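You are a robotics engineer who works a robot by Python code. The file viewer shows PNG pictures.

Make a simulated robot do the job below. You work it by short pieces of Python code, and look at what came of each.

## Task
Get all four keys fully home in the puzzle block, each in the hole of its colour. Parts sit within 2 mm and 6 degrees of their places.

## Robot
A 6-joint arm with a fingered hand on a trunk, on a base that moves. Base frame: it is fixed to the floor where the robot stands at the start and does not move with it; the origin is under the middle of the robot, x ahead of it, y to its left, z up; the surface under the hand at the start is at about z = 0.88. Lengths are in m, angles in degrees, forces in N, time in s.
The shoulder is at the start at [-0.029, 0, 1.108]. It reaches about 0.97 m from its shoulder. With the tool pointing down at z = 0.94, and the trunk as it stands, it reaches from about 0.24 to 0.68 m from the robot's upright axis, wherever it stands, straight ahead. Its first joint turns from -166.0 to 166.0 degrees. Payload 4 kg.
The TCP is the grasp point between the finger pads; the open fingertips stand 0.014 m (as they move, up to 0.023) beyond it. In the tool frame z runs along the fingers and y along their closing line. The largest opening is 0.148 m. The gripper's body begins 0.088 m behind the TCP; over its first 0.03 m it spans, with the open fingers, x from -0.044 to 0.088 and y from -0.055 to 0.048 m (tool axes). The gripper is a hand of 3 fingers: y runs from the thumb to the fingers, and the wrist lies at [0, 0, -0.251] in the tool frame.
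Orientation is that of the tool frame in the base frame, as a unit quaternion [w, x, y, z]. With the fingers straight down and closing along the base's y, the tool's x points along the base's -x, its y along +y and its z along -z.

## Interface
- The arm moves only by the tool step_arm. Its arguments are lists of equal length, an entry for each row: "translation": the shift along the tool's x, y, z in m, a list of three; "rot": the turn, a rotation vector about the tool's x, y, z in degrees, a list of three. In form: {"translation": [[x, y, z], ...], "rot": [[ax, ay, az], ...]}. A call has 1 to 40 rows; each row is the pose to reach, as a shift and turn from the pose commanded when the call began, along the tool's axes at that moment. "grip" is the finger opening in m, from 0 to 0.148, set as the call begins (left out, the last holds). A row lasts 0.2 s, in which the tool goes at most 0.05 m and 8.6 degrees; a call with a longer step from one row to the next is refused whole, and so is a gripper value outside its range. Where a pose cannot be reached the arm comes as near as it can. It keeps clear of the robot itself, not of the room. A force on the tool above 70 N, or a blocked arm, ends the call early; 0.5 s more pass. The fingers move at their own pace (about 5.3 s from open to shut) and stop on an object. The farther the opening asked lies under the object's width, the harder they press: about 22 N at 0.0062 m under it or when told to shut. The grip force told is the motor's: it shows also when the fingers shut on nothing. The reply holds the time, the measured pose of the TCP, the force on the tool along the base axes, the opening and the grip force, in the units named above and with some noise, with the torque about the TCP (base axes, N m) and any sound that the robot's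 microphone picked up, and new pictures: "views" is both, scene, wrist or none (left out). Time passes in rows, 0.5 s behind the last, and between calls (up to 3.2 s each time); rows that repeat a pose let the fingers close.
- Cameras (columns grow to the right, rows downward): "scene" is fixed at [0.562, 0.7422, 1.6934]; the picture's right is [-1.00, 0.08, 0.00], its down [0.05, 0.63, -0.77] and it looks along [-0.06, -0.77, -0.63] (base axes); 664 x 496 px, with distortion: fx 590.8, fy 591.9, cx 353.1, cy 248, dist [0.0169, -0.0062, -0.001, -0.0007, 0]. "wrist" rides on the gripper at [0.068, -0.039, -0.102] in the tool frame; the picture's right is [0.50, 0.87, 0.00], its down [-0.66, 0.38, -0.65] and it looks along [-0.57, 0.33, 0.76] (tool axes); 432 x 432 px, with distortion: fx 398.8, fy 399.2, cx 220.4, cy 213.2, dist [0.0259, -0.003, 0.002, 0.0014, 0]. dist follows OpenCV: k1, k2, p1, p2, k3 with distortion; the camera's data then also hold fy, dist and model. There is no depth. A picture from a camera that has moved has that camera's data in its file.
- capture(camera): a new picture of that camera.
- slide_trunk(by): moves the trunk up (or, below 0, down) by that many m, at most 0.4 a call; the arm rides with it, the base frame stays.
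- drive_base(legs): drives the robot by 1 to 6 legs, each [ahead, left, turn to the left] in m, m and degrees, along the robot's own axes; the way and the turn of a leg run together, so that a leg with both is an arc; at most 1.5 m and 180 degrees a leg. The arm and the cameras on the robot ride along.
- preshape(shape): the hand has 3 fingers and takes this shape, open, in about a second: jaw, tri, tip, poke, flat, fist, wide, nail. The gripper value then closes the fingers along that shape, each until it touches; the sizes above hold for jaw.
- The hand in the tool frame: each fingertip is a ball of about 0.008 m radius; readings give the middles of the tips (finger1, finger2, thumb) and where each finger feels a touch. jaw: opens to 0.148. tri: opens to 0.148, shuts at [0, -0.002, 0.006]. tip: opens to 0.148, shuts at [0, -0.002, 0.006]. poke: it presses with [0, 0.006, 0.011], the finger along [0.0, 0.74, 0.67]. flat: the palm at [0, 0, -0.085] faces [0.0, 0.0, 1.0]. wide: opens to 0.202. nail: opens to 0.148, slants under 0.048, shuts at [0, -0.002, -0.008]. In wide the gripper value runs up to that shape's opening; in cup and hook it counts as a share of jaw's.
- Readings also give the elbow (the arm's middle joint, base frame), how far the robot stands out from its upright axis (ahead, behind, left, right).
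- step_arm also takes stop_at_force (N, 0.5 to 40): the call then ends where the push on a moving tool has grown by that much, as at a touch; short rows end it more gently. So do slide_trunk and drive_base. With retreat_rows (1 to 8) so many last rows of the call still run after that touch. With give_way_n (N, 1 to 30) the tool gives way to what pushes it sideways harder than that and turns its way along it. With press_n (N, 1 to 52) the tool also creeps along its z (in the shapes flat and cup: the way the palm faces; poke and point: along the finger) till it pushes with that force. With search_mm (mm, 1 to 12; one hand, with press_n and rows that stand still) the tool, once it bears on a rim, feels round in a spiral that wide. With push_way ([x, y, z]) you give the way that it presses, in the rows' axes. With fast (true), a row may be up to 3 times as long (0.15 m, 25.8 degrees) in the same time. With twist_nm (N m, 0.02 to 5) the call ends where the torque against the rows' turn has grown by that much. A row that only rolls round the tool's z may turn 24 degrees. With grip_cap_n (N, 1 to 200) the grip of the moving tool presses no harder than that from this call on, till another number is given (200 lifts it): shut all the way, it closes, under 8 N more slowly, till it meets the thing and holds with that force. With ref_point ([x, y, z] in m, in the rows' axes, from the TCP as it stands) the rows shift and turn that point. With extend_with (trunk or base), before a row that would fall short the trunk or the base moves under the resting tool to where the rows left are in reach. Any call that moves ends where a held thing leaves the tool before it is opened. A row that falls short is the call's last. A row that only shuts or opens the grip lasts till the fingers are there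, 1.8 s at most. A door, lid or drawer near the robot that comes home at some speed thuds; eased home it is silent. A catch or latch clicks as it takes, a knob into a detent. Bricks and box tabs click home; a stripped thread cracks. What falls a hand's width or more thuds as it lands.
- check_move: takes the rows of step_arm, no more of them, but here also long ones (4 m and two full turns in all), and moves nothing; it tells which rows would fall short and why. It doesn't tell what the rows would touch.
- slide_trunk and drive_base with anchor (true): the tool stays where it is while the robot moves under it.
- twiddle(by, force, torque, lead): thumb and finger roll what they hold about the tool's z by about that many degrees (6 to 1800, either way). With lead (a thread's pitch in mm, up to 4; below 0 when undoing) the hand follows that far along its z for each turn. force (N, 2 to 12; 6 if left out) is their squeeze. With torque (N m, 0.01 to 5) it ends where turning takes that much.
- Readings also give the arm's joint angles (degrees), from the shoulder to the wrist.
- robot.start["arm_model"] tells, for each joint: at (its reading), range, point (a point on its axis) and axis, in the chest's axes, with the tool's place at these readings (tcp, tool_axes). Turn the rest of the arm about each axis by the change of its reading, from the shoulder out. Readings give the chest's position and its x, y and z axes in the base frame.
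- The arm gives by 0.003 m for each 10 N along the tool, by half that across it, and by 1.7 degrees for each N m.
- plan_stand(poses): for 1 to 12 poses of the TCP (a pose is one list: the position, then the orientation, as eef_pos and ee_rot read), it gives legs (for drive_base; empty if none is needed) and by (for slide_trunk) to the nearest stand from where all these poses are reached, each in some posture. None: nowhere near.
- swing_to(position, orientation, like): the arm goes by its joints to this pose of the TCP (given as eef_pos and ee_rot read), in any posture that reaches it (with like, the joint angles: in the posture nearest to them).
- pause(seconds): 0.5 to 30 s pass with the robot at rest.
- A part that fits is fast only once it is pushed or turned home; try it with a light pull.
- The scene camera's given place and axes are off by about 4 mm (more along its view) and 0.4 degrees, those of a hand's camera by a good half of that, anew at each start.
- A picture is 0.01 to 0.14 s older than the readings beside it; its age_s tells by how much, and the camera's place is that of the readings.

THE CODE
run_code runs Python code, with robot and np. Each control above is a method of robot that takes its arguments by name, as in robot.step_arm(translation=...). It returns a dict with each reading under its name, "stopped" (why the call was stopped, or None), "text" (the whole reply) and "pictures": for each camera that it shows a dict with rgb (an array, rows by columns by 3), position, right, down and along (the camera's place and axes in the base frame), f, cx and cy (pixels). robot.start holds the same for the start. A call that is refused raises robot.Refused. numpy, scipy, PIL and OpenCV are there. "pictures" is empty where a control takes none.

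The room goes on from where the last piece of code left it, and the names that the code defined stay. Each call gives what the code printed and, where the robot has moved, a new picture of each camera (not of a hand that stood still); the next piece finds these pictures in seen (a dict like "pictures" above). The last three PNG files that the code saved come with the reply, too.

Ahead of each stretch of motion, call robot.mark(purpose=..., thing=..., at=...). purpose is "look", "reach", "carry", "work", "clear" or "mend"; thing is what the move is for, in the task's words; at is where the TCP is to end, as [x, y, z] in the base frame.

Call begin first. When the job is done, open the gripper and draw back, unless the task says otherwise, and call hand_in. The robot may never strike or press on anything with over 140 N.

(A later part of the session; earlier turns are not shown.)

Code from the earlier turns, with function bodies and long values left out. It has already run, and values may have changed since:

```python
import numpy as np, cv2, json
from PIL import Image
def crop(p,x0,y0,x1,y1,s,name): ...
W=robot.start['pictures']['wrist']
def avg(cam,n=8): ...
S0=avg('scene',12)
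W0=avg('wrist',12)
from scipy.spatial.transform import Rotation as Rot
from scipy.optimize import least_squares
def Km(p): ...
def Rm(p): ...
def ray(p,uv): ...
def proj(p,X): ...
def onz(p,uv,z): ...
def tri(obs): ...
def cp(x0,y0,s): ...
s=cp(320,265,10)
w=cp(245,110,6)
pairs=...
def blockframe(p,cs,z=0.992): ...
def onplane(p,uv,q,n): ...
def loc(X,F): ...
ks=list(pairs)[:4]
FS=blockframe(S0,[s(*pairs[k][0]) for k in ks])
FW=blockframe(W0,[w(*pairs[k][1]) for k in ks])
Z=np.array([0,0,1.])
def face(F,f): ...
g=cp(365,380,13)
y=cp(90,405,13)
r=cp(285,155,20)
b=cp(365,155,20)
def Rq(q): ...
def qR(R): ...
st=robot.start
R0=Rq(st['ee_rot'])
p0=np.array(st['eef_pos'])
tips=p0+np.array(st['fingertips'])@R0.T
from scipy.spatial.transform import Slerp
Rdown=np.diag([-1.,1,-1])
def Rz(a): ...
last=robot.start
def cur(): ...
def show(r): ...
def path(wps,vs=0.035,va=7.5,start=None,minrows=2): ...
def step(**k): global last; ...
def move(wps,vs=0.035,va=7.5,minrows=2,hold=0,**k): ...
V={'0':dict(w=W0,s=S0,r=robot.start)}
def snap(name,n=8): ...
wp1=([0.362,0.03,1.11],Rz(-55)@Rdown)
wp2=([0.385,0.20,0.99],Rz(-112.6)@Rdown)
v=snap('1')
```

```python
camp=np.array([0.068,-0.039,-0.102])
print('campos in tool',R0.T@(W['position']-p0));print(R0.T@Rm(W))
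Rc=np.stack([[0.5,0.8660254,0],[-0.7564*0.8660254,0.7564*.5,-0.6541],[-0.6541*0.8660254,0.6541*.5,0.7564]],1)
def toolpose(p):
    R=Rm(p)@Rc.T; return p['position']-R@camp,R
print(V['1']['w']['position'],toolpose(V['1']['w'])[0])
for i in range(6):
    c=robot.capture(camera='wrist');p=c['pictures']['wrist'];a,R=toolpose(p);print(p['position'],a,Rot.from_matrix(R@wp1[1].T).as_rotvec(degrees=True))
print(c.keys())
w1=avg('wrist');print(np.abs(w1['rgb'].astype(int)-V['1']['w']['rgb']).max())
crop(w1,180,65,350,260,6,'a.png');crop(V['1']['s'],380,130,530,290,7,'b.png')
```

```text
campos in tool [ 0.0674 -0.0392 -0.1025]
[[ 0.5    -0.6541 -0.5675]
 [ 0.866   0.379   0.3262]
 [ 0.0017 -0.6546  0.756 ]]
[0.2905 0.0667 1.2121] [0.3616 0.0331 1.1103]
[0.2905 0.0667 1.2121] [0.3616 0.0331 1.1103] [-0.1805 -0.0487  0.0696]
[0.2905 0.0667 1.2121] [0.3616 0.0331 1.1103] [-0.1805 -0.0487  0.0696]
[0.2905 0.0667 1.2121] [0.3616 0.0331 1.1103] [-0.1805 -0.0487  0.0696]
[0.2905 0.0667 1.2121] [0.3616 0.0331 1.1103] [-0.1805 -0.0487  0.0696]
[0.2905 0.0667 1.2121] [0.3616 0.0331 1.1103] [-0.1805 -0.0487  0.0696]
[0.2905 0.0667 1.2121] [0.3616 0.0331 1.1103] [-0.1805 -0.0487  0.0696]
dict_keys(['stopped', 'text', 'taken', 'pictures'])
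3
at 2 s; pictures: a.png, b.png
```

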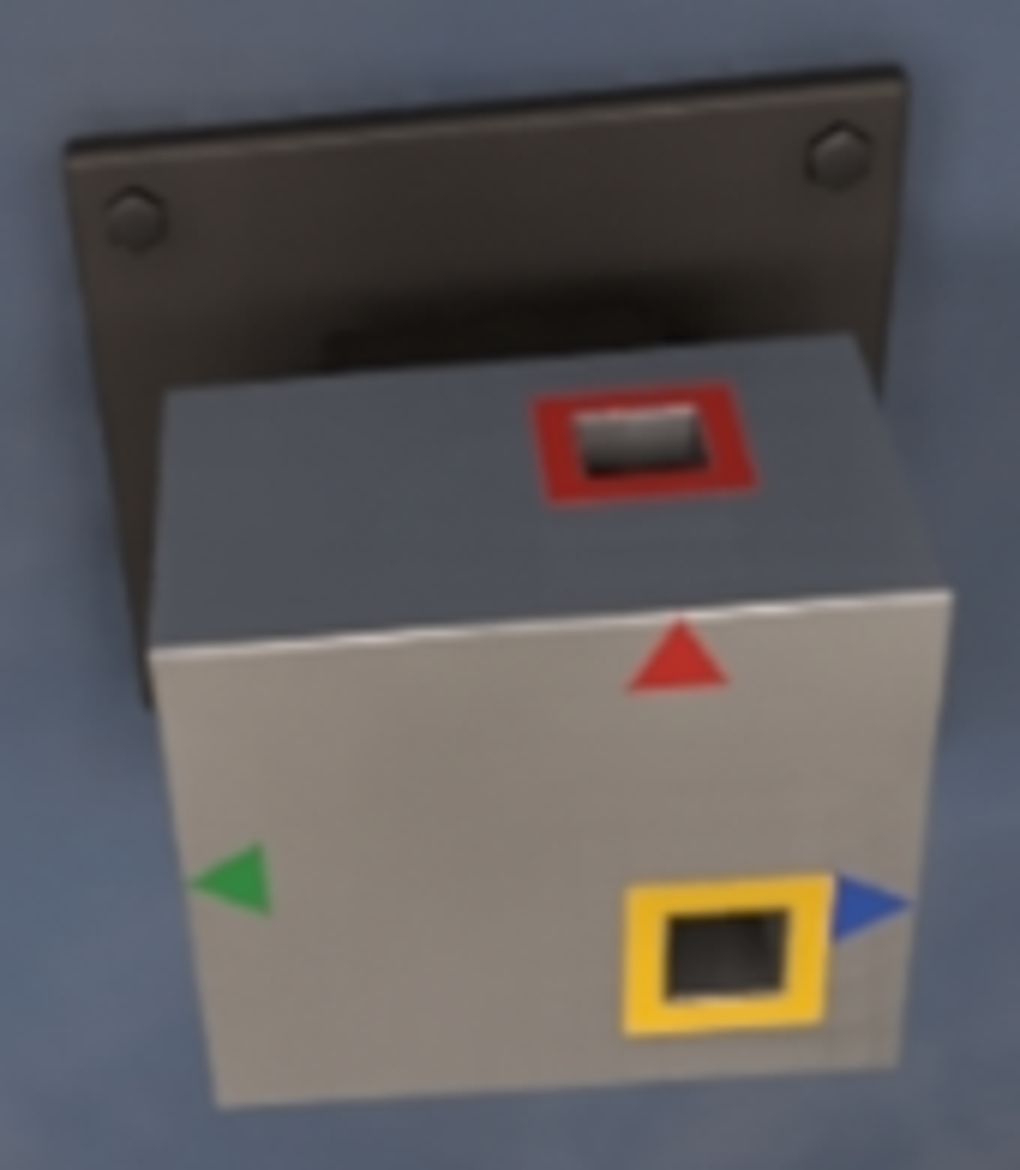

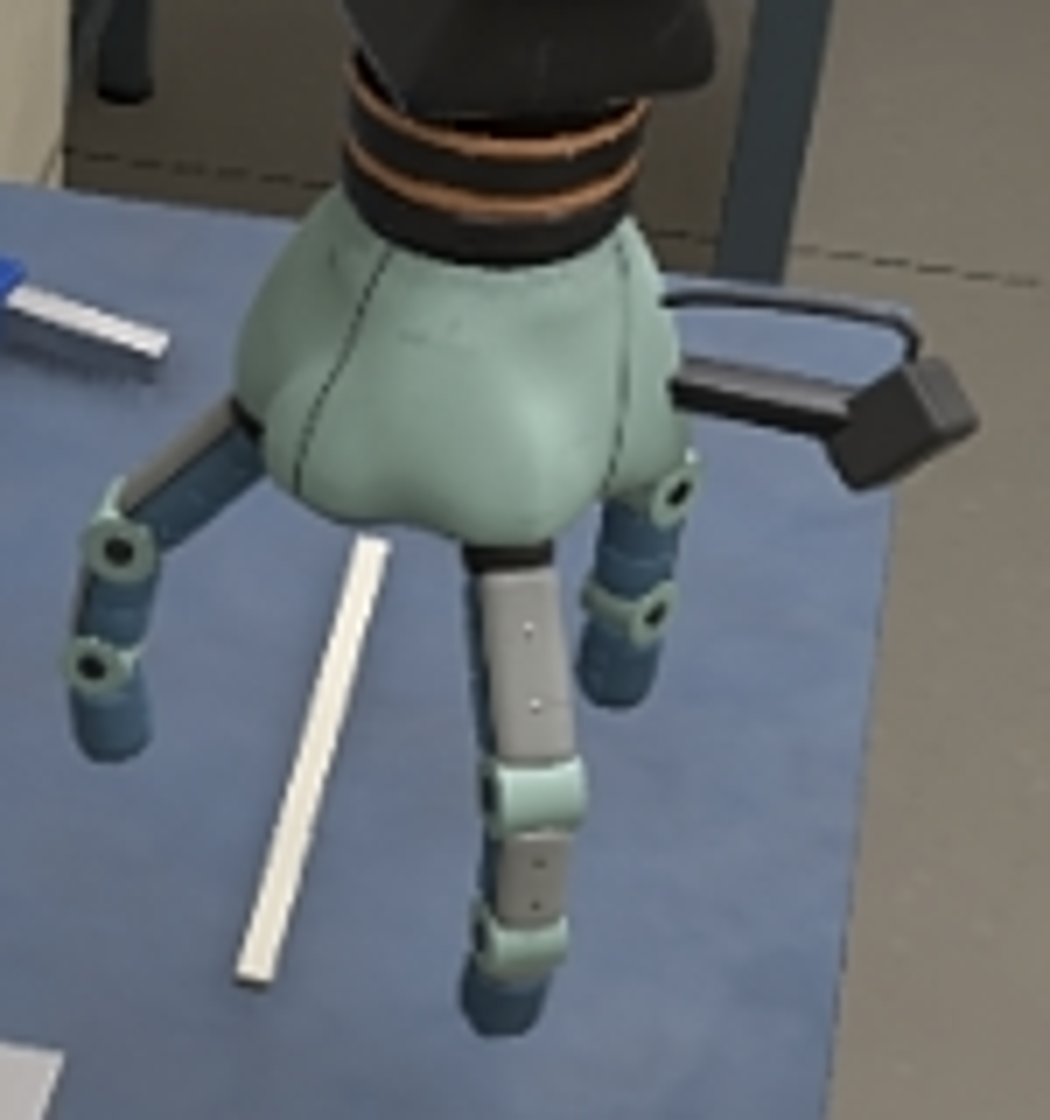

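```python
camp=np.array([0.0676,-0.039,-0.1022])
def sync():
    global pose
    pose=toolpose(robot.capture(camera='wrist')['pictures']['wrist']);return pose
def cur(): return pose
def step(**k):
    global last
    last=robot.step_arm(**k);show(last);sync();print('settled',pose[0]);return last
sync()
wp2=([0.385,0.205,0.985],Rz(-112.6)@Rdown)
move([wp2],grip=0.06,va=5.5);v=snap('2')
crop(v['w'],0,0,432,432,2.3,'a.png');crop(v['s'],350,220,530,430,5,'b.png')
```

```text
time_s: 5.2
eef_pos: [0.3866, 0.2024, 0.9856]
ee_rot: [-0.002, 0.833, 0.554, 0.001]
contact_force: [0.2, 0.2, -0.5]
wrist_torque: [0.0, 0.0, 0.0]
finger_gap: 0.0601
grasp_force: 0.0
shape: jaw
fingertips: [[0.0327, 0.0195, 0.0062], [-0.0334, 0.0188, 0.0063], [-0.0002, -0.0379, 0.0055]]
joint angles: [-27.2, 15.2, 0.0, 109.2, -4.9, 48.1, 52.9]
joints allow a turn about the tool's z of: [120.0, -220.0]
robot x, y, heading: [-0.0016, -0.0014, -0.1]
settled [0.3876 0.2028 0.9841]
at 5 s; pictures: scene, wrist, a.png, b.png
```

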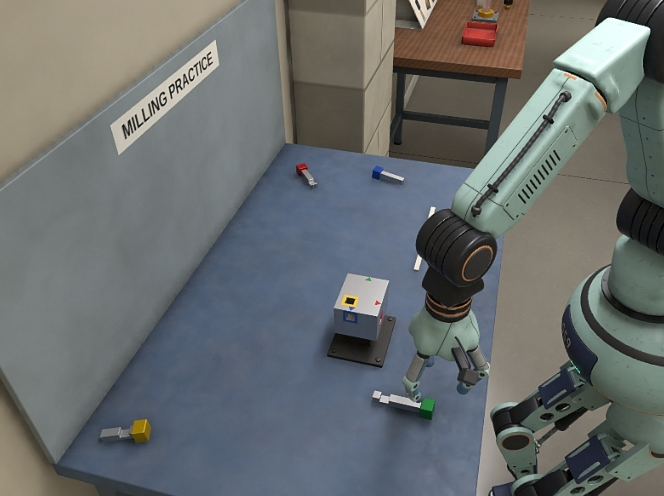

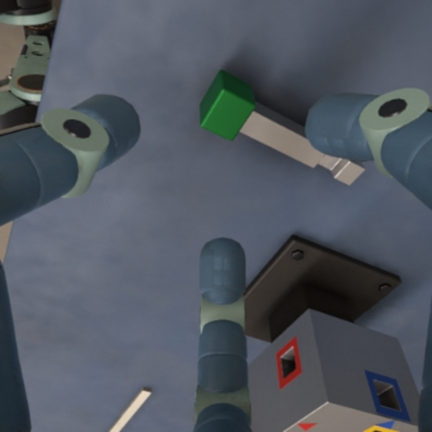

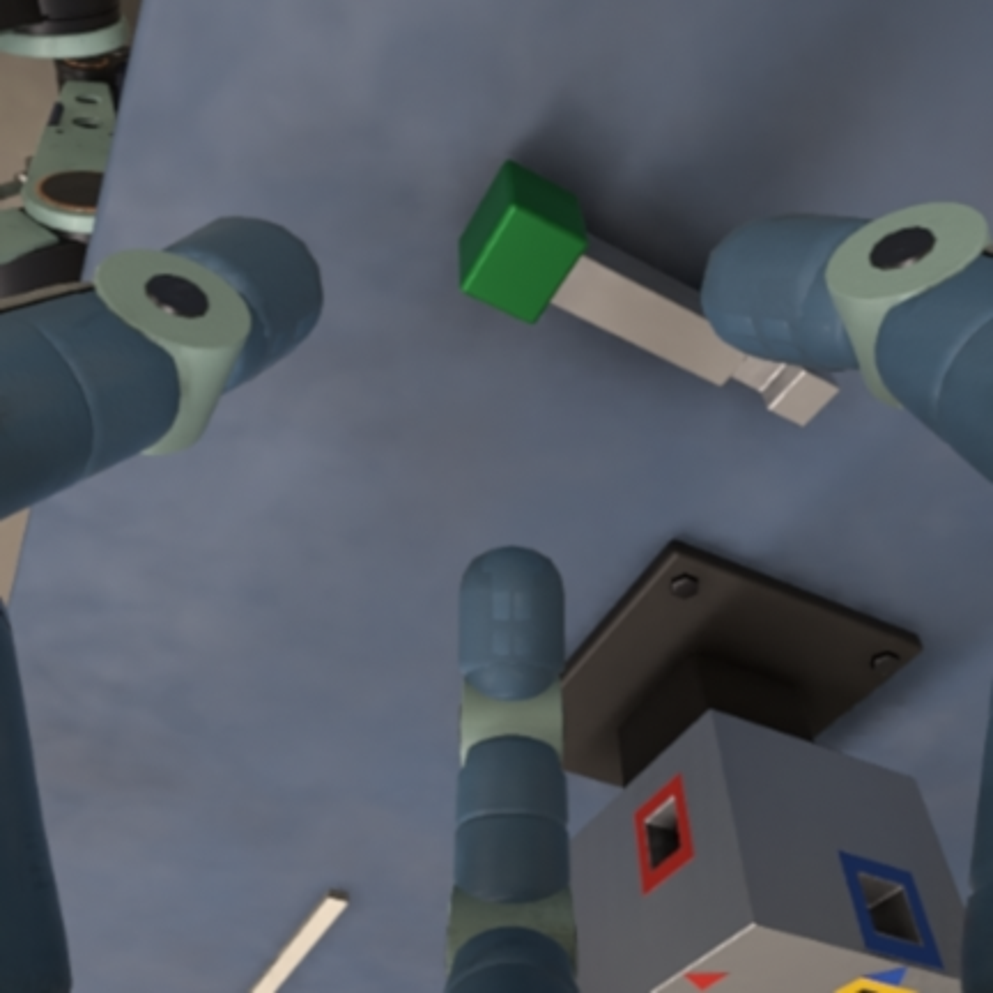

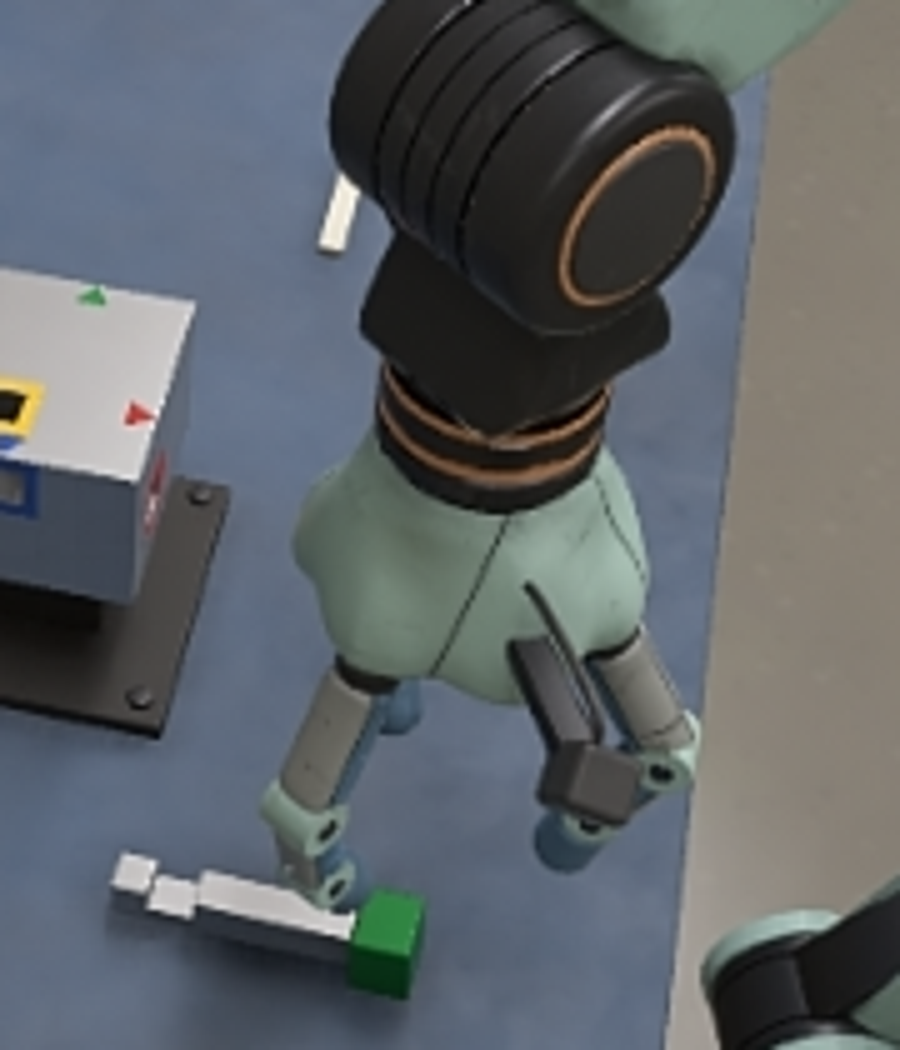

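```python
from scipy.ndimage import map_coordinates, gaussian_filter1d
def RV(v): return Rot.from_rotvec(np.array(v,float),degrees=True).as_matrix()
# parameters: mm and degrees.  PR[name]=(prior, sigma)
X={};PR={}
def par(n,v,sg): X[n]=np.array(v,float).ravel().copy();PR[n]=(X[n].copy(),np.ones_like(X[n])*np.array(sg,float))
par('wc',[0]*6,[2,2,2,.3,.3,.3]);par('sc',[0]*6,[4,4,7,.5,.5,.5])
par('blk',[478,16,992,-19.3],[10,10,10,3]);par('dim',[75,90,60,14.2,26],1.5);par('plate',[100,120,-104],5)
par('hg',[-2.3,-43.5],2);par('hr',[15,-36.5],2);par('hy',[15.5,22],2);par('hb',[8.7,-14],2)
par('kd',[24,18.5,13,6.5],1.5)
par('Lgreen',[79,52,67],3);par('Lred',[72,45,60],3);par('Lyellow',[51,6.5,21.5],3);par('Lblue',[60,20,30],4)
def cam(vn,c,X=X):
    p=dict(V[vn][c]);R=Rm(p);o=np.array(p['position'])*1000
    if c=='w':
        t,Rt=toolpose(p);t=t*1000;e=X.get('n'+vn,np.zeros(6));dR=RV(e[3:]);o=t+e[:3]+dR@(o-t);R=dR@R
    e=X[c+'c'];return dict(o=o+R@e[:3],R=R@RV(e[3:]),p=p)
def tool(vn,X=X):
    t,Rt=toolpose(V[vn]['w']);e=X.get('n'+vn,np.zeros(6));return t*1000+e[:3],RV(e[3:])@Rt
def pj(C,P):
    Q=(np.atleast_2d(P)-C['o'])@C['R'];p=C['p'];x=Q[:,0]/Q[:,2];y=Q[:,1]/Q[:,2];k1,k2,p1,p2,_=p['dist'];r2=np.minimum(x*x+y*y,2);f=1+k1*r2+k2*r2*r2
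    return np.stack([p['f']*(x*f+2*p1*x*y+p2*(r2+2*x*x))+p['cx'],p['fy']*(y*f+p1*(r2+2*y*y)+2*p2*x*y)+p['cy']],1)
def cray(C,uv):
    p=C['p'];n=cv2.undistortPoints(np.array([[uv]],float),Km(p),np.array(p['dist'],float))[0,0];d=C['R']@np.r_[n,1];return C['o'],d/np.linalg.norm(d)
def conz(C,uv,z): o,d=cray(C,uv);return o+d*(z-o[2])/d[2]
def boxe(lo,hi):
    E=[]
    for a in range(3):
        b,c=(a+1)%3,(a+2)%3
        for i in(lo,hi):
            for j in(lo,hi):
                p=np.zeros(3);p[b]=i[b];p[c]=j[c];q=p.copy();p[a]=lo[a];q[a]=hi[a];E.append((p,q))
    return E
def holes(X=X):
    Lx,Ly=X['dim'][:2]
    return dict(green=(np.array([X['hg'][0],-Ly/2,X['hg'][1]]),1),red=(np.array([-Lx/2,*X['hr']]),0),yellow=(np.array([*X['hy'],0]),2),blue=(np.array([X['hb'][0],Ly/2,X['hb'][1]]),1))
def blockmodel(X):
    Lx,Ly,H,hs,fs=X['dim'];px,py,pz=X['plate']
    B=[(np.array([-Lx/2,-Ly/2,-H]),np.array([Lx/2,Ly/2,0])),(np.array([-px/2,-py/2,pz-7]),np.array([px/2,py/2,pz])),(np.array([-24,-24,pz]),np.array([24,24,-H]))]
    E=boxe(*B[0])+[e for e in boxe(*B[1]) if e[0][2]==pz and e[1][2]==pz]
    for c,a in holes(X).values():
        u,v=np.eye(3)[(a+1)%3],np.eye(3)[(a+2)%3]
        for sz in(hs,fs):
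            q=[c+sz/2*(i*u+j*v) for i,j in[(-1,-1),(1,-1),(1,1),(-1,1)]];E+=[(q[i],q[(i+1)%4]) for i in range(4)]
    return np.array(E),B
def keymodel(X,col):
    w,hl,s,nd=X['kd'];L,a,b=X['L'+col];h=s/2
    B=[(np.array([-hl,-w/2,-w/2]),np.array([0,w/2,w/2]))];E=boxe(*B[0])
    if col=='blue': prof=[(0,h),(L,h),(L,-h),(0,-h)];B+=[(np.array([0,-h,-h]),np.array([L,h,h]))]
    else:
        prof=[(0,h),(a,h),(a,h-nd),(b,h-nd),(b,h),(L,h),(L,-h),(0,-h)]
        B+=[(np.array([0,-h,-h]),np.array([a,h,h])),(np.array([0,-h,-h]),np.array([L,h,h-nd])),(np.array([b,-h,-h]),np.array([L,h,h]))]
    for i in range(len(prof)-1):
        (x0,z0),(x1,z1)=prof[i],prof[i+1]
        for y in(-h,h):E.append(([x0,y,z0],[x1,y,z1]))
        if i>0:E.append(([x0,-h,z0],[x0,h,z0]))
    return np.array(E,float),B
def eul(v): return Rot.from_euler('ZYX',v,degrees=True).as_matrix()
def objpose(ob,vn,X=X):
    kind,pn=ob[:2];v=X[pn]
    if kind=='block': return v[:3],Rz(v[3])
    t,R=v[:3],eul(v[3:])
    if len(ob)>2 and ob[2]=='tool': tt,Rt=tool(vn,X);return tt+Rt@t,Rt@R
    if len(ob)>2: tt,Rt=objpose(('block',ob[2]),vn,X);return tt+Rt@t,Rt@R
    return t,R
def model(ob,X): return blockmodel(X) if ob[0]=='block' else keymodel(X,ob[0])
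def handcaps(r):
    C=[]
    for tp in np.array(r['fingertips'])*1000:
        rr=np.hypot(*tp[:2]);u=np.r_[tp[:2]/rr,0];sl=np.radians(np.interp(rr,[8,38,68,82],[28,20,5,-5]))
        j=tp+21*(np.sin(sl)*u-np.cos(sl)*Z);b=36*u-88*Z;d=j-b;D=np.linalg.norm(d);l1,l2=54,34
        a=min(l1,(l1*l1-l2*l2+D*D)/(2*D));n=u-d*(u@d)/D/D;k=b+d/D*a+n/np.linalg.norm(n)*np.sqrt(l1*l1-a*a)
        C+=[(tp,j,9.6),(j,k,12.5),(k,b,14)]
    return C+[(-125*Z,-260*Z,52),(np.array([75,-43,-125.]),np.array([30,-17,-125.]),16)]
def visible(Pw,C,vn,obs):
    ok=np.ones(len(Pw),bool)
    for ob in obs:
        t,R=objpose(ob,vn);Pl=(Pw-t)@R;o=(C['o']-t)@R;d=o-Pl;d[np.abs(d)<1e-9]=1e-9
        for lo,hi in model(ob,X)[1]:
            a=(lo+.03-Pl)/d;b=(hi-.03-Pl)/d;t0=np.minimum(a,b).max(1);t1=np.maximum(a,b).min(1);ok&=~((t0<t1)&(t1>0)&(t0<1))
    t,R=tool(vn);Pl=(Pw-t)@R;o=(C['o']-t)@R;d=Pl-o;Ld=np.linalg.norm(d,axis=1);d=d/Ld[:,None]
    for a,b,r in handcaps(V[vn]['r']):
        for f in np.linspace(0,1,9):
            c=a+(b-a)*f-o;s=d@c;ok&=~((s>8)&(s<Ld)&(c@c-s*s<r*r))
    return ok
OBS={};M={}
def measure(vn,c,rad=3,sp=3,thr=4):
    C=cam(vn,c);img=C['p']['rgb'].astype(float);H,Wd=img.shape[:2];out=[]
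    for ob in OBS[vn,c]:
        E,_=model(ob,X);t,R=objpose(ob,vn);Ew=E@R.T+t;I=[];F=[]
        for i,(a,b) in enumerate(Ew):
            if min((a-C['o'])@C['R'][:,2],(b-C['o'])@C['R'][:,2])<20: continue
            q=pj(C,[a,b]);l=np.linalg.norm(q[1]-q[0])
            if l<5: continue
            n=int(min(25,max(1,(l-4)/sp)));fs=(2+(np.arange(n)+.5)/n*(l-4))/l;I+=[i]*n;F+=list(fs)
        if not I: continue
        I=np.array(I);F=np.array(F);Pw=Ew[I,0]+(Ew[I,1]-Ew[I,0])*F[:,None];uv=pj(C,Pw);d=pj(C,Pw+(Ew[I,1]-Ew[I,0])*.01)-uv;d/=np.linalg.norm(d,axis=1)[:,None];N=np.stack([-d[:,1],d[:,0]],1)
        ok=visible(Pw,C,vn,OBS[vn,c])&(uv.min(1)>4)&(uv[:,0]<Wd-5)&(uv[:,1]<H-5)
        ss=np.arange(-rad-1.5,rad+1.51,.25);rec=[]
        for k in np.where(ok)[0]:
            pts=uv[k]+ss[:,None,None]*N[k]+np.array([-1,0,1])[None,:,None]*d[k]
            pr=np.stack([map_coordinates(img[...,ch],[pts[...,1],pts[...,0]],order=1,mode='nearest').mean(1) for ch in range(3)],1)
            g=np.linalg.norm(gaussian_filter1d(pr,2.4,axis=0,order=1,mode='nearest'),axis=1)*4
            pk=[j for j in range(6,len(ss)-6) if g[j]>=g[j-1] and g[j]>g[j+1] and g[j]>thr]
            if not pk: continue
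            j=max(pk,key=lambda j:g[j]**.5*np.exp(-.5*(ss[j]/(rad*.7))**2));o=ss[j]+.125*(g[j-1]-g[j+1])/(g[j-1]-2*g[j]+g[j+1])
            rec.append((I[k],F[k],*(uv[k]+o*N[k]),*N[k]))
        if rec: out.append((ob,np.array(rec)))
    M[vn,c]=out
def resid(X,keys):
    r=[]
    for vn,c in keys:
        C=cam(vn,c,X)
        for ob,m in M[vn,c]:
            E,_=model(ob,X);t,R=objpose(ob,vn,X);I=m[:,0].astype(int);Pw=(E[I,0]+(E[I,1]-E[I,0])*m[:,1:2])@R.T+t
            r.append(((pj(C,Pw)-m[:,2:4])*m[:,4:6]).sum(1))
    return np.concatenate(r) if r else np.zeros(0)
def fit(names,keys,rads=(4,2.5,1.5),verbose=True):
    for rad in rads:
        for k in keys: measure(*k,rad=rad)
        wt=np.concatenate([1/np.sqrt(np.maximum(1,np.bincount(m[:,0].astype(int))[m[:,0].astype(int)]/3)) for k in keys for ob,m in M[k]])
        x0=np.concatenate([X[n] for n in names]);ix=np.cumsum([0]+[len(X[n]) for n in names]);pm=np.concatenate([PR[n][0] for n in names]);ps=np.concatenate([PR[n][1] for n in names])
        def f(x):
            Y=dict(X);Y.update({n:x0[ix[i]:ix[i+1]]+x[ix[i]:ix[i+1]] for i,n in enumerate(names)});r=resid(Y,keys);c=rad/3
            return np.r_[wt*np.sign(r)*c*np.sqrt(np.log1p((r/c)**2))/.4,(x0+x-pm)/ps]
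        so=least_squares(f,x0*0,max_nfev=12)
        for i,n in enumerate(names):X[n]=(x0+so.x)[ix[i]:ix[i+1]]
    sd=np.sqrt(np.diag(np.linalg.inv(so.jac.T@so.jac)))
    if verbose:
        for i,n in enumerate(names):print(n,X[n].round(2),'+-',sd[ix[i]:ix[i+1]].round(2))
        print({k:(len(resid(X,[k])),round(float(np.median(np.abs(resid(X,[k])))),2)) for k in keys})
def overlay(vn,c,name,box=None,obs=None,size=1000,pts=True):
    C=cam(vn,c);L=[]
    for ob in obs or OBS[vn,c]:
        E,_=model(ob,X);t,R=objpose(ob,vn);Ew=E@R.T+t
        Pw=np.concatenate([a+(b-a)*np.linspace(0,1,max(3,int(np.linalg.norm(b-a)/1.)))[:,None] for a,b in Ew]);Pw=Pw[(Pw-C['o'])@C['R'][:,2]>20];L.append(pj(C,Pw[visible(Pw,C,vn,OBS.get((vn,c),obs))]))
    L=np.concatenate(L);H,Wd=C['p']['rgb'].shape[:2]
    if box is None: box=[int(max(0,L[:,0].min()-12)),int(max(0,L[:,1].min()-12)),int(min(Wd,L[:,0].max()+12)),int(min(H,L[:,1].max()+12))]
    s=max(2,int(size/max(box[2]-box[0],box[3]-box[1])));im=np.array(crop(C['p'],*box,s,name))
    for u in L: cv2.circle(im,tuple(int(a) for a in np.clip((u+.5-box[:2])*s,-1e4,1e4)),1,(255,0,255),-1)
    Image.fromarray(im).save(name)
def addview(vn,w=None,s=None):
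    par('n'+vn,[0]*6,[.5,.5,.5,.12,.12,.12])
    if w:OBS[vn,'w']=w
    if s:OBS[vn,'s']=s
BL=('block','blk');KG=('green','kg')
C=cam('2','w');a=conz(C,(585/2.3,256/2.3),898.5);b=conz(C,(552/2.3,303/2.3),898.5);c=conz(C,(838/2.3,389/2.3),893);d=conz(C,(803/2.3,425/2.3),893);print(a,b,c,d)
o=(a+b)/2;t=(c+d)/2-o
par('kg',[o[0],o[1],892,np.degrees(np.arctan2(t[1],t[0])),4,0],[10,10,5,5,3,.3])
addview('0',[BL,KG],[BL,KG]);addview('1',[BL]);addview('2',[BL,KG])
X['sc'][4]=0.5
overlay('1','w','a.png');overlay('2','w','b.png');overlay('0','s','c.png')
```

```text
[406.738  189.7705 898.5   ] [401.3582 177.3419 898.5   ] [477.6316 159.3589 893.    ] [472.7054 147.3325 893.    ]
at 5 s; pictures: a.png, b.png, c.png
```

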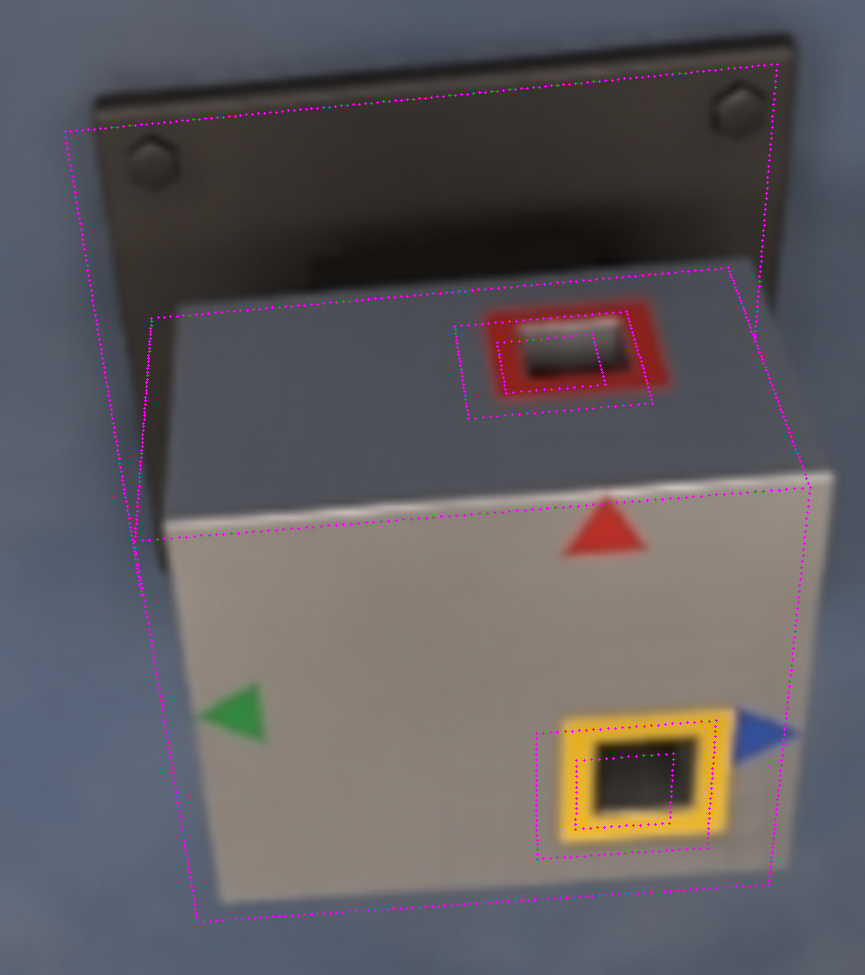

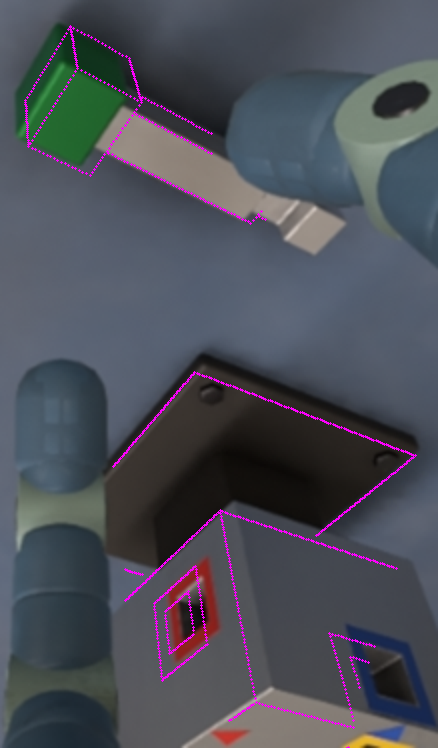

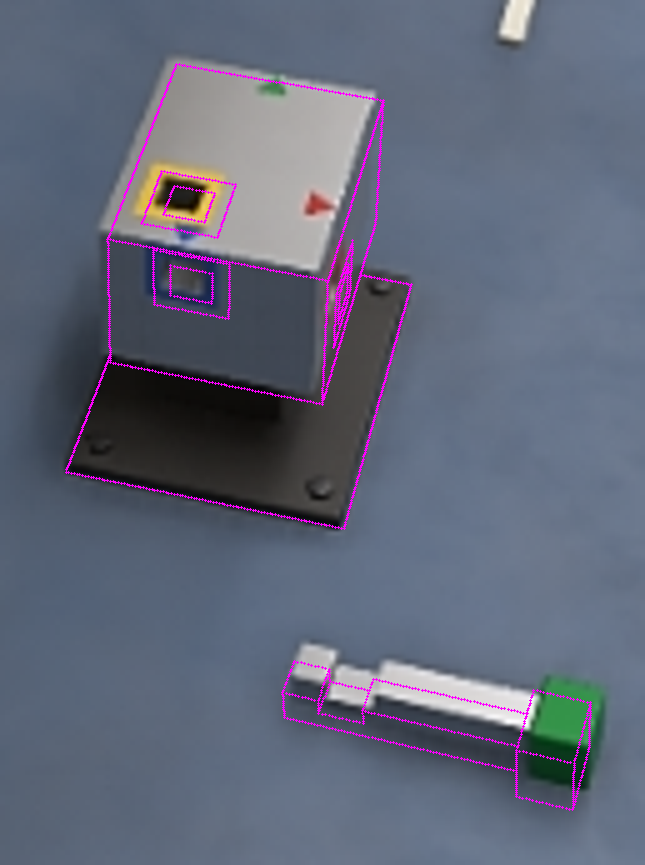

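```python
def pfit(names,pts,sg=.7):
    x0=np.concatenate([X[n] for n in names]);ix=np.cumsum([0]+[len(X[n]) for n in names]);pm=np.concatenate([PR[n][0] for n in names]);ps=np.concatenate([PR[n][1] for n in names])
    def f(x):
        Y=dict(X);Y.update({n:(x0+x)[ix[i]:ix[i+1]] for i,n in enumerate(names)});r=[]
        for vn,c,ob,l,uv in pts:
            t,R=objpose(ob,vn,Y);r+=list(pj(cam(vn,c,Y),t+R@np.array(l(Y) if callable(l) else l,float))[0]-uv)
        return np.r_[np.array(r)/sg,(x0+x-pm)/ps]
    so=least_squares(f,x0*0)
    for i,n in enumerate(names):X[n]=(x0+so.x)[ix[i]:ix[i+1]];print(n,X[n].round(2))
    print('res',(so.fun[:2*len(pts)]*sg).round(1))
bc=lambda i,j,k=0:(lambda Y:[i*Y['dim'][0]/2,j*Y['dim'][1]/2,-k*Y['dim'][2]])
hc=lambda c:(lambda Y:holes(Y)[c][0])
kh=lambda i,j,k:(lambda Y:[-i*Y['kd'][1],j*Y['kd'][0]/2,k*Y['kd'][0]/2])
kt=lambda col,j,k=1,n=0:(lambda Y:[Y['L'+col][n],j*Y['kd'][2]/2,k*Y['kd'][2]/2])
s=cp(320,265,10);w=cp(245,110,6);w1_=cp(180,65,6);f23=cp(0,0,2.3);g=cp(365,380,13)
pts=[]
for k,l in zip(ks,[bc(1,-1),bc(-1,-1),bc(-1,1),bc(1,1)]): pts+=[('0','s',BL,l,s(*pairs[k][0])),('0','w',BL,l,w(*pairs[k][1]))]
pts+=[('0','w',BL,bc(-1,-1,1),w(495,293)),('0','s',BL,bc(-1,1,1),s(567,762))]
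pts+=[('1','w',BL,l,w1_(*u)) for l,u in[(bc(1,-1),(217,1110)),(bc(-1,-1),(149,653)),(bc(-1,1),(953,592)),(bc(1,1),(898,1066)),(bc(-1,-1,1),(165,390)),(bc(-1,1,1),(853,332))]]
pts+=[('2','w',BL,l,f23(*u)) for l,u in[(bc(-1,1),(753,924)),(bc(-1,1,1),(711,710)),(bc(1,1,1),(915,780)),(hc('red'),(664,833)),(hc('blue'),(890,908))]]
pts+=[('2','w',KG,l,f23(*u)) for l,u in[(kh(1,1,1),(514,205)),(kh(0,1,1),(588,243)),(kh(0,-1,1),(534,325)),(kh(1,-1,1),(459,288)),(kh(1,1,-1),(510,159)),(kt('green',1),(838,389)),(kt('green',-1),(803,425))]]
pts+=[('0','s',KG,l,g(*u)) for l,u in[(kh(0,-1,1),(762,222)),(kh(1,-1,1),(912,252)),(kh(1,1,1),(868,405)),(kh(0,1,1),(718,372)),(kh(1,1,-1),(865,520)),(kt('green',-1),(125,135)),(kt('green',1),(95,220))]]
def handcaps(r):
    C=[]
    for tp in np.array(r['fingertips'])*1000:
        rr=np.hypot(*tp[:2]);u=np.r_[tp[:2]/rr,0];sl=np.radians(np.interp(rr,[8,38,68,82],[24,18,5,-5]))
        j=tp+20*(np.sin(sl)*u-np.cos(sl)*Z);b=38*u-88*Z;d=j-b;D=np.linalg.norm(d);l1,l2=54,34
        a=min(l1,(l1*l1-l2*l2+D*D)/(2*D));n=u-d*(u@d)/D/D;k=b+d/D*a+n/np.linalg.norm(n)*np.sqrt(l1*l1-a*a)
        C+=[(tp,j,9.6),(j,k,11),(k,b,11)]
    return C+[(-125*Z,-260*Z,50),(np.array([75,-43,-128.]),np.array([30,-17,-128.]),16)]
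pfit(['wc','sc','blk','dim','kg','kd','Lgreen','n0','n1','n2'],pts)
KEYS=[('0','w'),('0','s'),('1','w'),('2','w')]
GL=['wc','sc','blk','dim','plate','hg','hr','hy','hb','kd','Lgreen']
fit(GL+['kg','n0','n1','n2'],KEYS,rads=(2.5,1.5,1.5))
overlay('1','w','a.png');overlay('2','w','b.png',size=1200);overlay('0','s','c.png')
```

```text
wc [-1.12  1.39  0.24 -0.08 -0.17 -0.07]
sc [ 1.52  1.52  2.75 -0.22  0.47  0.17]
blk [480.2   16.97 989.8  -19.59]
dim [74.9  89.77 59.31 14.2  26.  ]
kg [399.4  182.24 890.57 -22.77   3.16   0.05]
kd [23.   18.8  13.02  6.5 ]
Lgreen [80.09 52.   67.  ]
n0 [-0.09 -0.04 -0.13 -0.05  0.05  0.01]
n1 [ 0.29 -0.05  0.07  0.   -0.06 -0.02]
n2 [-0.17  0.09  0.11 -0.01  0.03  0.01]
res [ 0.1 -0.3 -0.1  0.1 -0.   0.1  0.3  0.1  0.1  0.1 -0.   0.   0.   0.3 -0.1 -0.6 -0.1  0.   0.1 -0.3  0.  -0.3  0.1 -0.1 -0.  -0.  -0.2  0.1  0.1
  0.3  0.1  0.4  0.3  0.  -0.2 -0.3  0.5 -0.4 -0.6  0.7 -0.1 -0.1 -0.3 -0.6  0.2  0.2 -0.3 -0.3  1.   0.7 -0.6 -0.2  0.   0.2 -0.1  0.  -0.3 -0.1
 -0.3  0.2  0.1  0.1 -0.1 -0.1 -0.1  0.1  0.1  0.1  0.2 -0.2]
wc [-1.02  1.88  0.52  0.09 -0.31 -0.14] +- [1.03 1.37 1.48 0.11 0.14 0.16]
sc [ 3.71  2.68  1.71 -0.17  0.32 -0.11] +- [3.04 2.7  3.13 0.15 0.17 0.17]
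blk [480.22  16.   988.8  -19.57] +- [0.53 0.56 1.88 0.21]
dim [74.94 90.03 59.99 15.27 24.99] +- [0.26 0.31 0.26 0.13 0.12]
plate [ 104.94  119.67 -102.97] +- [0.45 0.42 0.4 ]
hg [ -2.47 -43.92] +- [0.22 0.34]
hr [ 15.02 -37.07] +- [0.12 0.19]
hy [15.75 22.06] +- [0.14 0.14]
hb [  8.85 -14.35] +- [0.17 0.16]
kd [23.25 19.16 13.76  7.9 ] +- [0.17 0.17 0.12 0.26]
Lgreen [80.18 53.22 68.09] +- [0.48 0.33 0.37]
kg [398.82 182.47 890.96 -22.92   4.36   0.15] +- [0.83 0.86 2.04 0.26 0.34 0.23]
n0 [-0.29  0.07 -0.2  -0.03  0.08 -0.01] +- [0.47 0.47 0.44 0.09 0.1  0.09]
n1 [ 0.53 -0.39  0.11  0.03 -0.04 -0.02] +- [0.41 0.41 0.4  0.09 0.1  0.1 ]
n2 [-0.18  0.3   0.14 -0.05  0.1   0.02] +- [0.47 0.47 0.43 0.1  0.09 0.09]
{('0', 'w'): (296, 0.16), ('0', 's'): (221, 0.11), ('1', 'w'): (293, 0.15), ('2', 'w'): (427, 0.12)}
at 5 s; pictures: a.png, b.png, c.png
```

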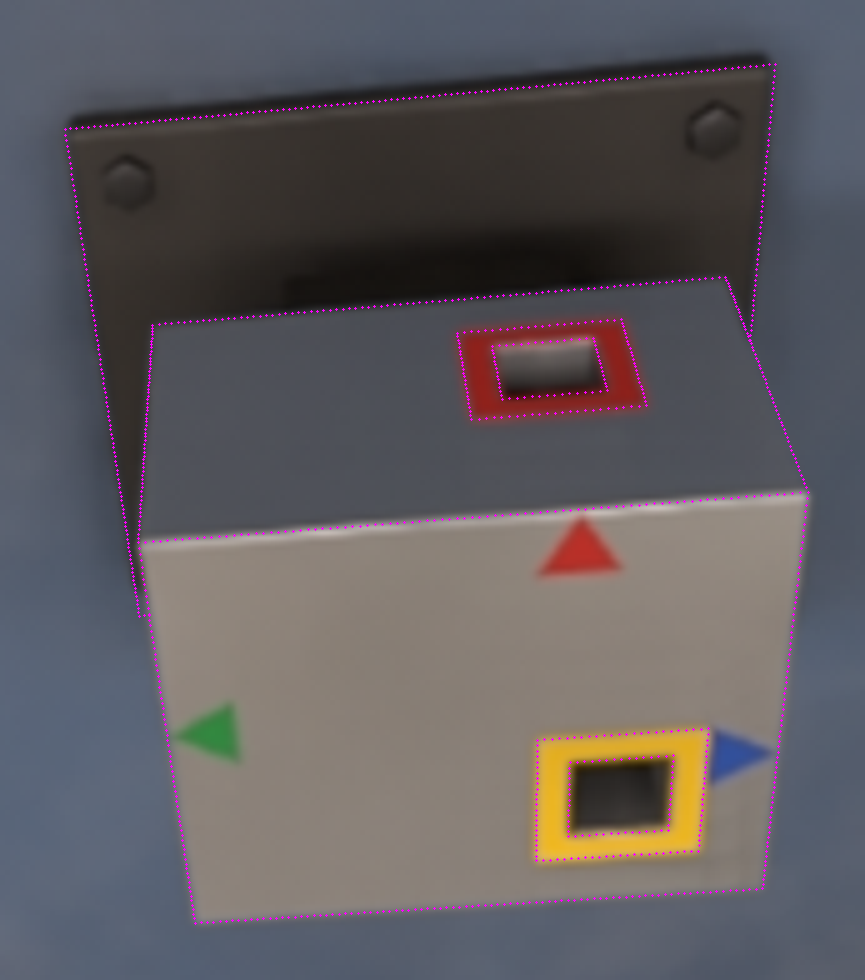

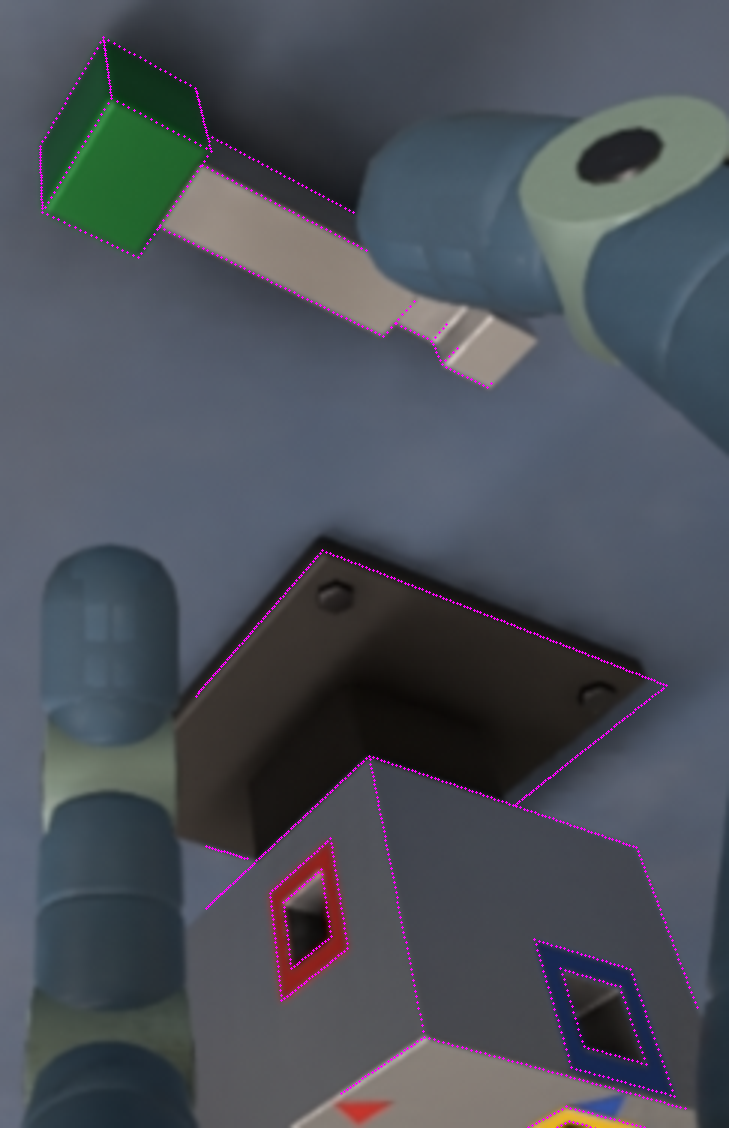

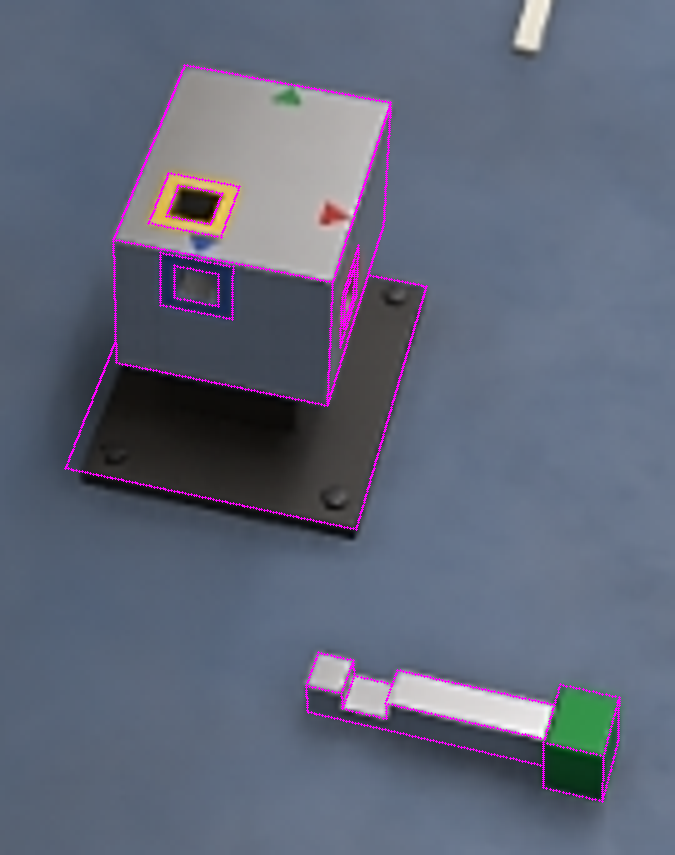

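```python
par('plate',[100,120,-104,-2.5],3);par('tipr',[8.8,0],[1,.7])
def blockmodel(X):
    Lx,Ly,H,hs,fs=X['dim'];px,py,pz,ox=X['plate']
    B=[(np.array([-Lx/2,-Ly/2,-H]),np.array([Lx/2,Ly/2,0])),(np.array([ox-px/2,-py/2,pz-6]),np.array([ox+px/2,py/2,pz])),(np.array([ox-25,-25,pz]),np.array([ox+25,25,-H]))]
    E=boxe(*B[0])+boxe(*B[1])
    for c,a in holes(X).values():
        u,v=np.eye(3)[(a+1)%3],np.eye(3)[(a+2)%3]
        for sz in(hs,fs):
            q=[c+sz/2*(i*u+j*v) for i,j in[(-1,-1),(1,-1),(1,1),(-1,1)]];E+=[(q[i],q[(i+1)%4]) for i in range(4)]
    return np.array(E),B
def nomtips(gap): r=gap*500+8;return np.array([[r*np.cos(a),r*np.sin(a),6] for a in np.radians([30,150,270])])
TM=[]
def tipmeasure(vn):
    C=cam(vn,'w');t,R=tool(vn);img=C['p']['rgb'].astype(float);caps=handcaps(V[vn]['r'])
    for i,tp in enumerate(nomtips(V[vn]['r']['finger_gap'])):
        c=t+R@tp-C['o'];D=np.linalg.norm(c);a=c/D;e=R@(caps[3*i][0]-caps[3*i][1]);e-=a*(a@e);e/=np.linalg.norm(e);f=np.cross(a,e)
        for th in np.radians(np.arange(-80,81,10)):
            rs=np.arange(6,11.6,.1);uv=pj(C,C['o']+c+rs[:,None]*(np.cos(th)*e+np.sin(th)*f))
            if uv.min()<2 or uv.max()>429: continue
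            pr=np.stack([map_coordinates(img[...,ch],[uv[:,1],uv[:,0]],order=1) for ch in range(3)],1);g=np.linalg.norm(gaussian_filter1d(pr,2,axis=0,order=1,mode='nearest'),axis=1);j=g.argmax()
            if 2<j<len(rs)-3: p=C['p'];TM.append((tp,np.r_[cv2.undistortPoints(uv[j][None,None],Km(p),p['dist'])[0,0],1]))
for vn in'012':tipmeasure(vn)
TT=np.array([m[0] for m in TM]);TD=np.array([m[1]/np.linalg.norm(m[1]) for m in TM])
def tipres(Y):
    e=Y['wc'];o=camp*1000+Rc@e[:3];d=TD@(Rc@RV(e[3:])).T
    return np.linalg.norm(np.cross(TT+Y['tipr'][1]*Z-o,d),axis=1)-Y['tipr'][0]
EXTRA=[lambda Y:np.tanh(tipres(Y)/.6)*.6/.6]
def fit(names,keys,rads=(4,2.5,1.5),verbose=True,extra=()):
    for rad in rads:
        for k in keys: measure(*k,rad=rad)
        wt=np.concatenate([1/np.sqrt(np.maximum(1,np.bincount(m[:,0].astype(int))[m[:,0].astype(int)]/3)) for k in keys for ob,m in M[k]])
        x0=np.concatenate([X[n] for n in names]);ix=np.cumsum([0]+[len(X[n]) for n in names]);pm=np.concatenate([PR[n][0] for n in names]);ps=np.concatenate([PR[n][1] for n in names])
        def f(x):
            Y=dict(X);Y.update({n:x0[ix[i]:ix[i+1]]+x[ix[i]:ix[i+1]] for i,n in enumerate(names)});r=resid(Y,keys);c=rad/3
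            return np.concatenate([wt*np.sign(r)*c*np.sqrt(np.log1p((r/c)**2))/.4,(x0+x-pm)/ps]+[np.atleast_1d(e(Y)) for e in (EXTRA if 'wc' in names else [])+list(extra)])
        so=least_squares(f,x0*0,max_nfev=12)
        for i,n in enumerate(names):X[n]=(x0+so.x)[ix[i]:ix[i+1]]
    sd=np.sqrt(np.diag(np.linalg.inv(so.jac.T@so.jac)))
    if verbose:
        for i,n in enumerate(names):print(n,X[n].round(2),'+-',sd[ix[i]:ix[i+1]].round(2))
        print({k:(len(resid(X,[k])),round(float(np.median(np.abs(np.r_[0,resid(X,[k])]))),2)) for k in keys})
GL+=['tipr']
fit(GL+['kg','n0','n1','n2'],KEYS,rads=(2,1.5,1.5));print(len(TM),np.median(np.abs(tipres(X))))
# planar hold: smallest finger circle for each yaw of the hand on the key
from scipy.optimize import minimize
def sdist(p,w=23.6,hl=19.4,s=13.8):
    def bx(lo,hi): q=np.maximum(lo-p,p-hi);return np.linalg.norm(np.maximum(q,0))+min(q.max(),0)
    return [bx(np.array([-hl,-w/2]),np.array([0,w/2])),bx(np.array([0,-s/2]),np.array([80,s/2]))]
for yaw in range(0,31,3):
    F=lambda x:[x[:2]+x[2]*np.array([np.cos(a),np.sin(a)]) for a in np.radians(np.array([180,60,-60])-yaw)]
    so=minimize(lambda x:x[2],[-5,0,23],constraints=dict(type='ineq',fun=lambda x:np.concatenate([sdist(p) for p in F(x)])-8))
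    print(yaw,so.x.round(2),np.array(F(so.x)).round(1).tolist())
```

```text
wc [ 0.22  0.1   2.34  0.03 -0.4  -0.06] +- [0.25 0.53 0.67 0.09 0.09 0.08]
sc [ 3.45  4.73  3.81 -0.16  0.32  0.03] +- [2.63 2.51 2.   0.14 0.15 0.12]
blk [480.66  16.42 986.69 -19.7 ] +- [0.44 0.43 0.89 0.12]
dim [74.89 89.99 59.91 15.27 24.97] +- [0.19 0.21 0.21 0.12 0.11]
plate [  99.49  119.51 -102.81   -2.64] +- [0.29 0.27 0.31 0.19]
hg [ -2.44 -43.87] +- [0.21 0.32]
hr [ 15.02 -37.07] +- [0.12 0.16]
hy [15.75 22.05] +- [0.14 0.13]
hb [  8.83 -14.34] +- [0.17 0.15]
kd [23.24 19.17 13.73  7.63] +- [0.16 0.16 0.12 0.31]
Lgreen [80.2  52.96 68.41] +- [0.44 0.29 0.38]
tipr [ 8.63 -0.43] +- [0.17 0.65]
kg [399.74 182.81 888.75 -22.94   4.16   0.15] +- [0.45 0.49 1.1  0.21 0.34 0.23]
n0 [-0.15  0.06 -0.29 -0.04  0.04 -0.06] +- [0.44 0.46 0.42 0.09 0.09 0.08]
n1 [ 0.57 -0.57  0.24  0.02 -0.03 -0.05] +- [0.38 0.38 0.38 0.09 0.09 0.1 ]
n2 [-0.37  0.48  0.17 -0.03  0.05  0.04] +- [0.41 0.44 0.39 0.09 0.09 0.09]
{('0', 'w'): (356, 0.13), ('0', 's'): (257, 0.11), ('1', 'w'): (319, 0.14), ('2', 'w'): (474, 0.12)}
96 0.13548866536155835
0 [-6.13 -0.   21.27] [[-27.4, -0.0], [4.5, 18.4], [4.5, -18.4]]
3 [-6.19 -0.09 21.24] [[-27.4, 1.0], [5.4, 17.7], [3.5, -19.0]]
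6 [-6.35 -0.14 21.17] [[-27.4, 2.1], [6.1, 17.0], [2.3, -19.5]]
9 [-6.61 -0.09 21.05] [[-27.4, 3.2], [6.6, 16.3], [0.9, -19.7]]
12 [-6.95  0.08 20.9 ] [[-27.4, 4.4], [7.0, 15.6], [-0.5, -19.8]]
15 [-7.34  0.26 20.77] [[-27.4, 5.6], [7.4, 15.0], [-2.0, -19.8]]
18 [-7.37  0.8  21.07] [[-27.4, 7.3], [8.3, 14.9], [-3.0, -19.8]]
21 [-7.37  1.4  21.46] [[-27.4, 9.1], [9.3, 14.9], [-4.0, -19.8]]
24 [-7.37  2.01 21.93] [[-27.4, 10.9], [10.4, 14.9], [-5.1, -19.8]]
27 [-7.3   2.65 22.48] [[-27.3, 12.9], [11.6, 14.9], [-6.1, -19.8]]
30 [-6.74  3.33 23.13] [[-26.8, 14.9], [13.3, 14.9], [-6.7, -19.8]]
at 5 s; pictures: none, as the robot has not moved
```

```python
def grasp(kp,back='thumb',side=1,dp=2,dz=.6):
    v=X[kp];Rk=eul(v[3:]);Rk2=eul([v[3],v[4]-dp,0])
    R=Rk2@Rz({'thumb':-90,'f1':30,'f2':150}[back]+15*side)@Rdown
    c=v[:3]+Rk@[-7.35,-.3*side,dz]
    return (c-6*R[:,2])/1000,R
G=grasp('kg');print(G)
robot.mark(purpose='reach',thing='green key',at=G[0].tolist())
move([(G[0]+[0,0.001,.035],G[1]),G],vs=.016,va=4,grip=0.044);v=snap('3')
addview('3',[KG]);KEYS+=[('3','w')]
overlay('3','w','a.png',box=[0,0,432,432])
```

```text
(array([0.3931, 0.1853, 0.8959]), array([[ 0.1382,  0.9898, -0.0347],
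       [ 0.9904, -0.1378,  0.0147],
       [ 0.0098, -0.0364, -0.9993]]))
time_s: 7.3
eef_pos: [0.3916, 0.1847, 0.8977]
ee_rot: [-0.014, 0.755, 0.656, -0.01]
contact_force: [-0.3, -0.2, -0.5]
wrist_torque: [0.0, -0.02, 0.02]
finger_gap: 0.0441
grasp_force: 0.2
shape: jaw
fingertips: [[0.0252, 0.0153, 0.0049], [-0.0244, 0.0152, 0.005], [-0.0005, -0.0297, 0.0065]]
joint angles: [-23.5, 24.5, 0.0, 111.6, -3.4, 37.8, 34.2]
joints allow a turn about the tool's z of: [140.0, -200.0]
robot x, y, heading: [-0.0016, -0.0014, -0.1]
settled [0.3914 0.1837 0.8971]
at 7 s; pictures: scene, wrist, a.png
```

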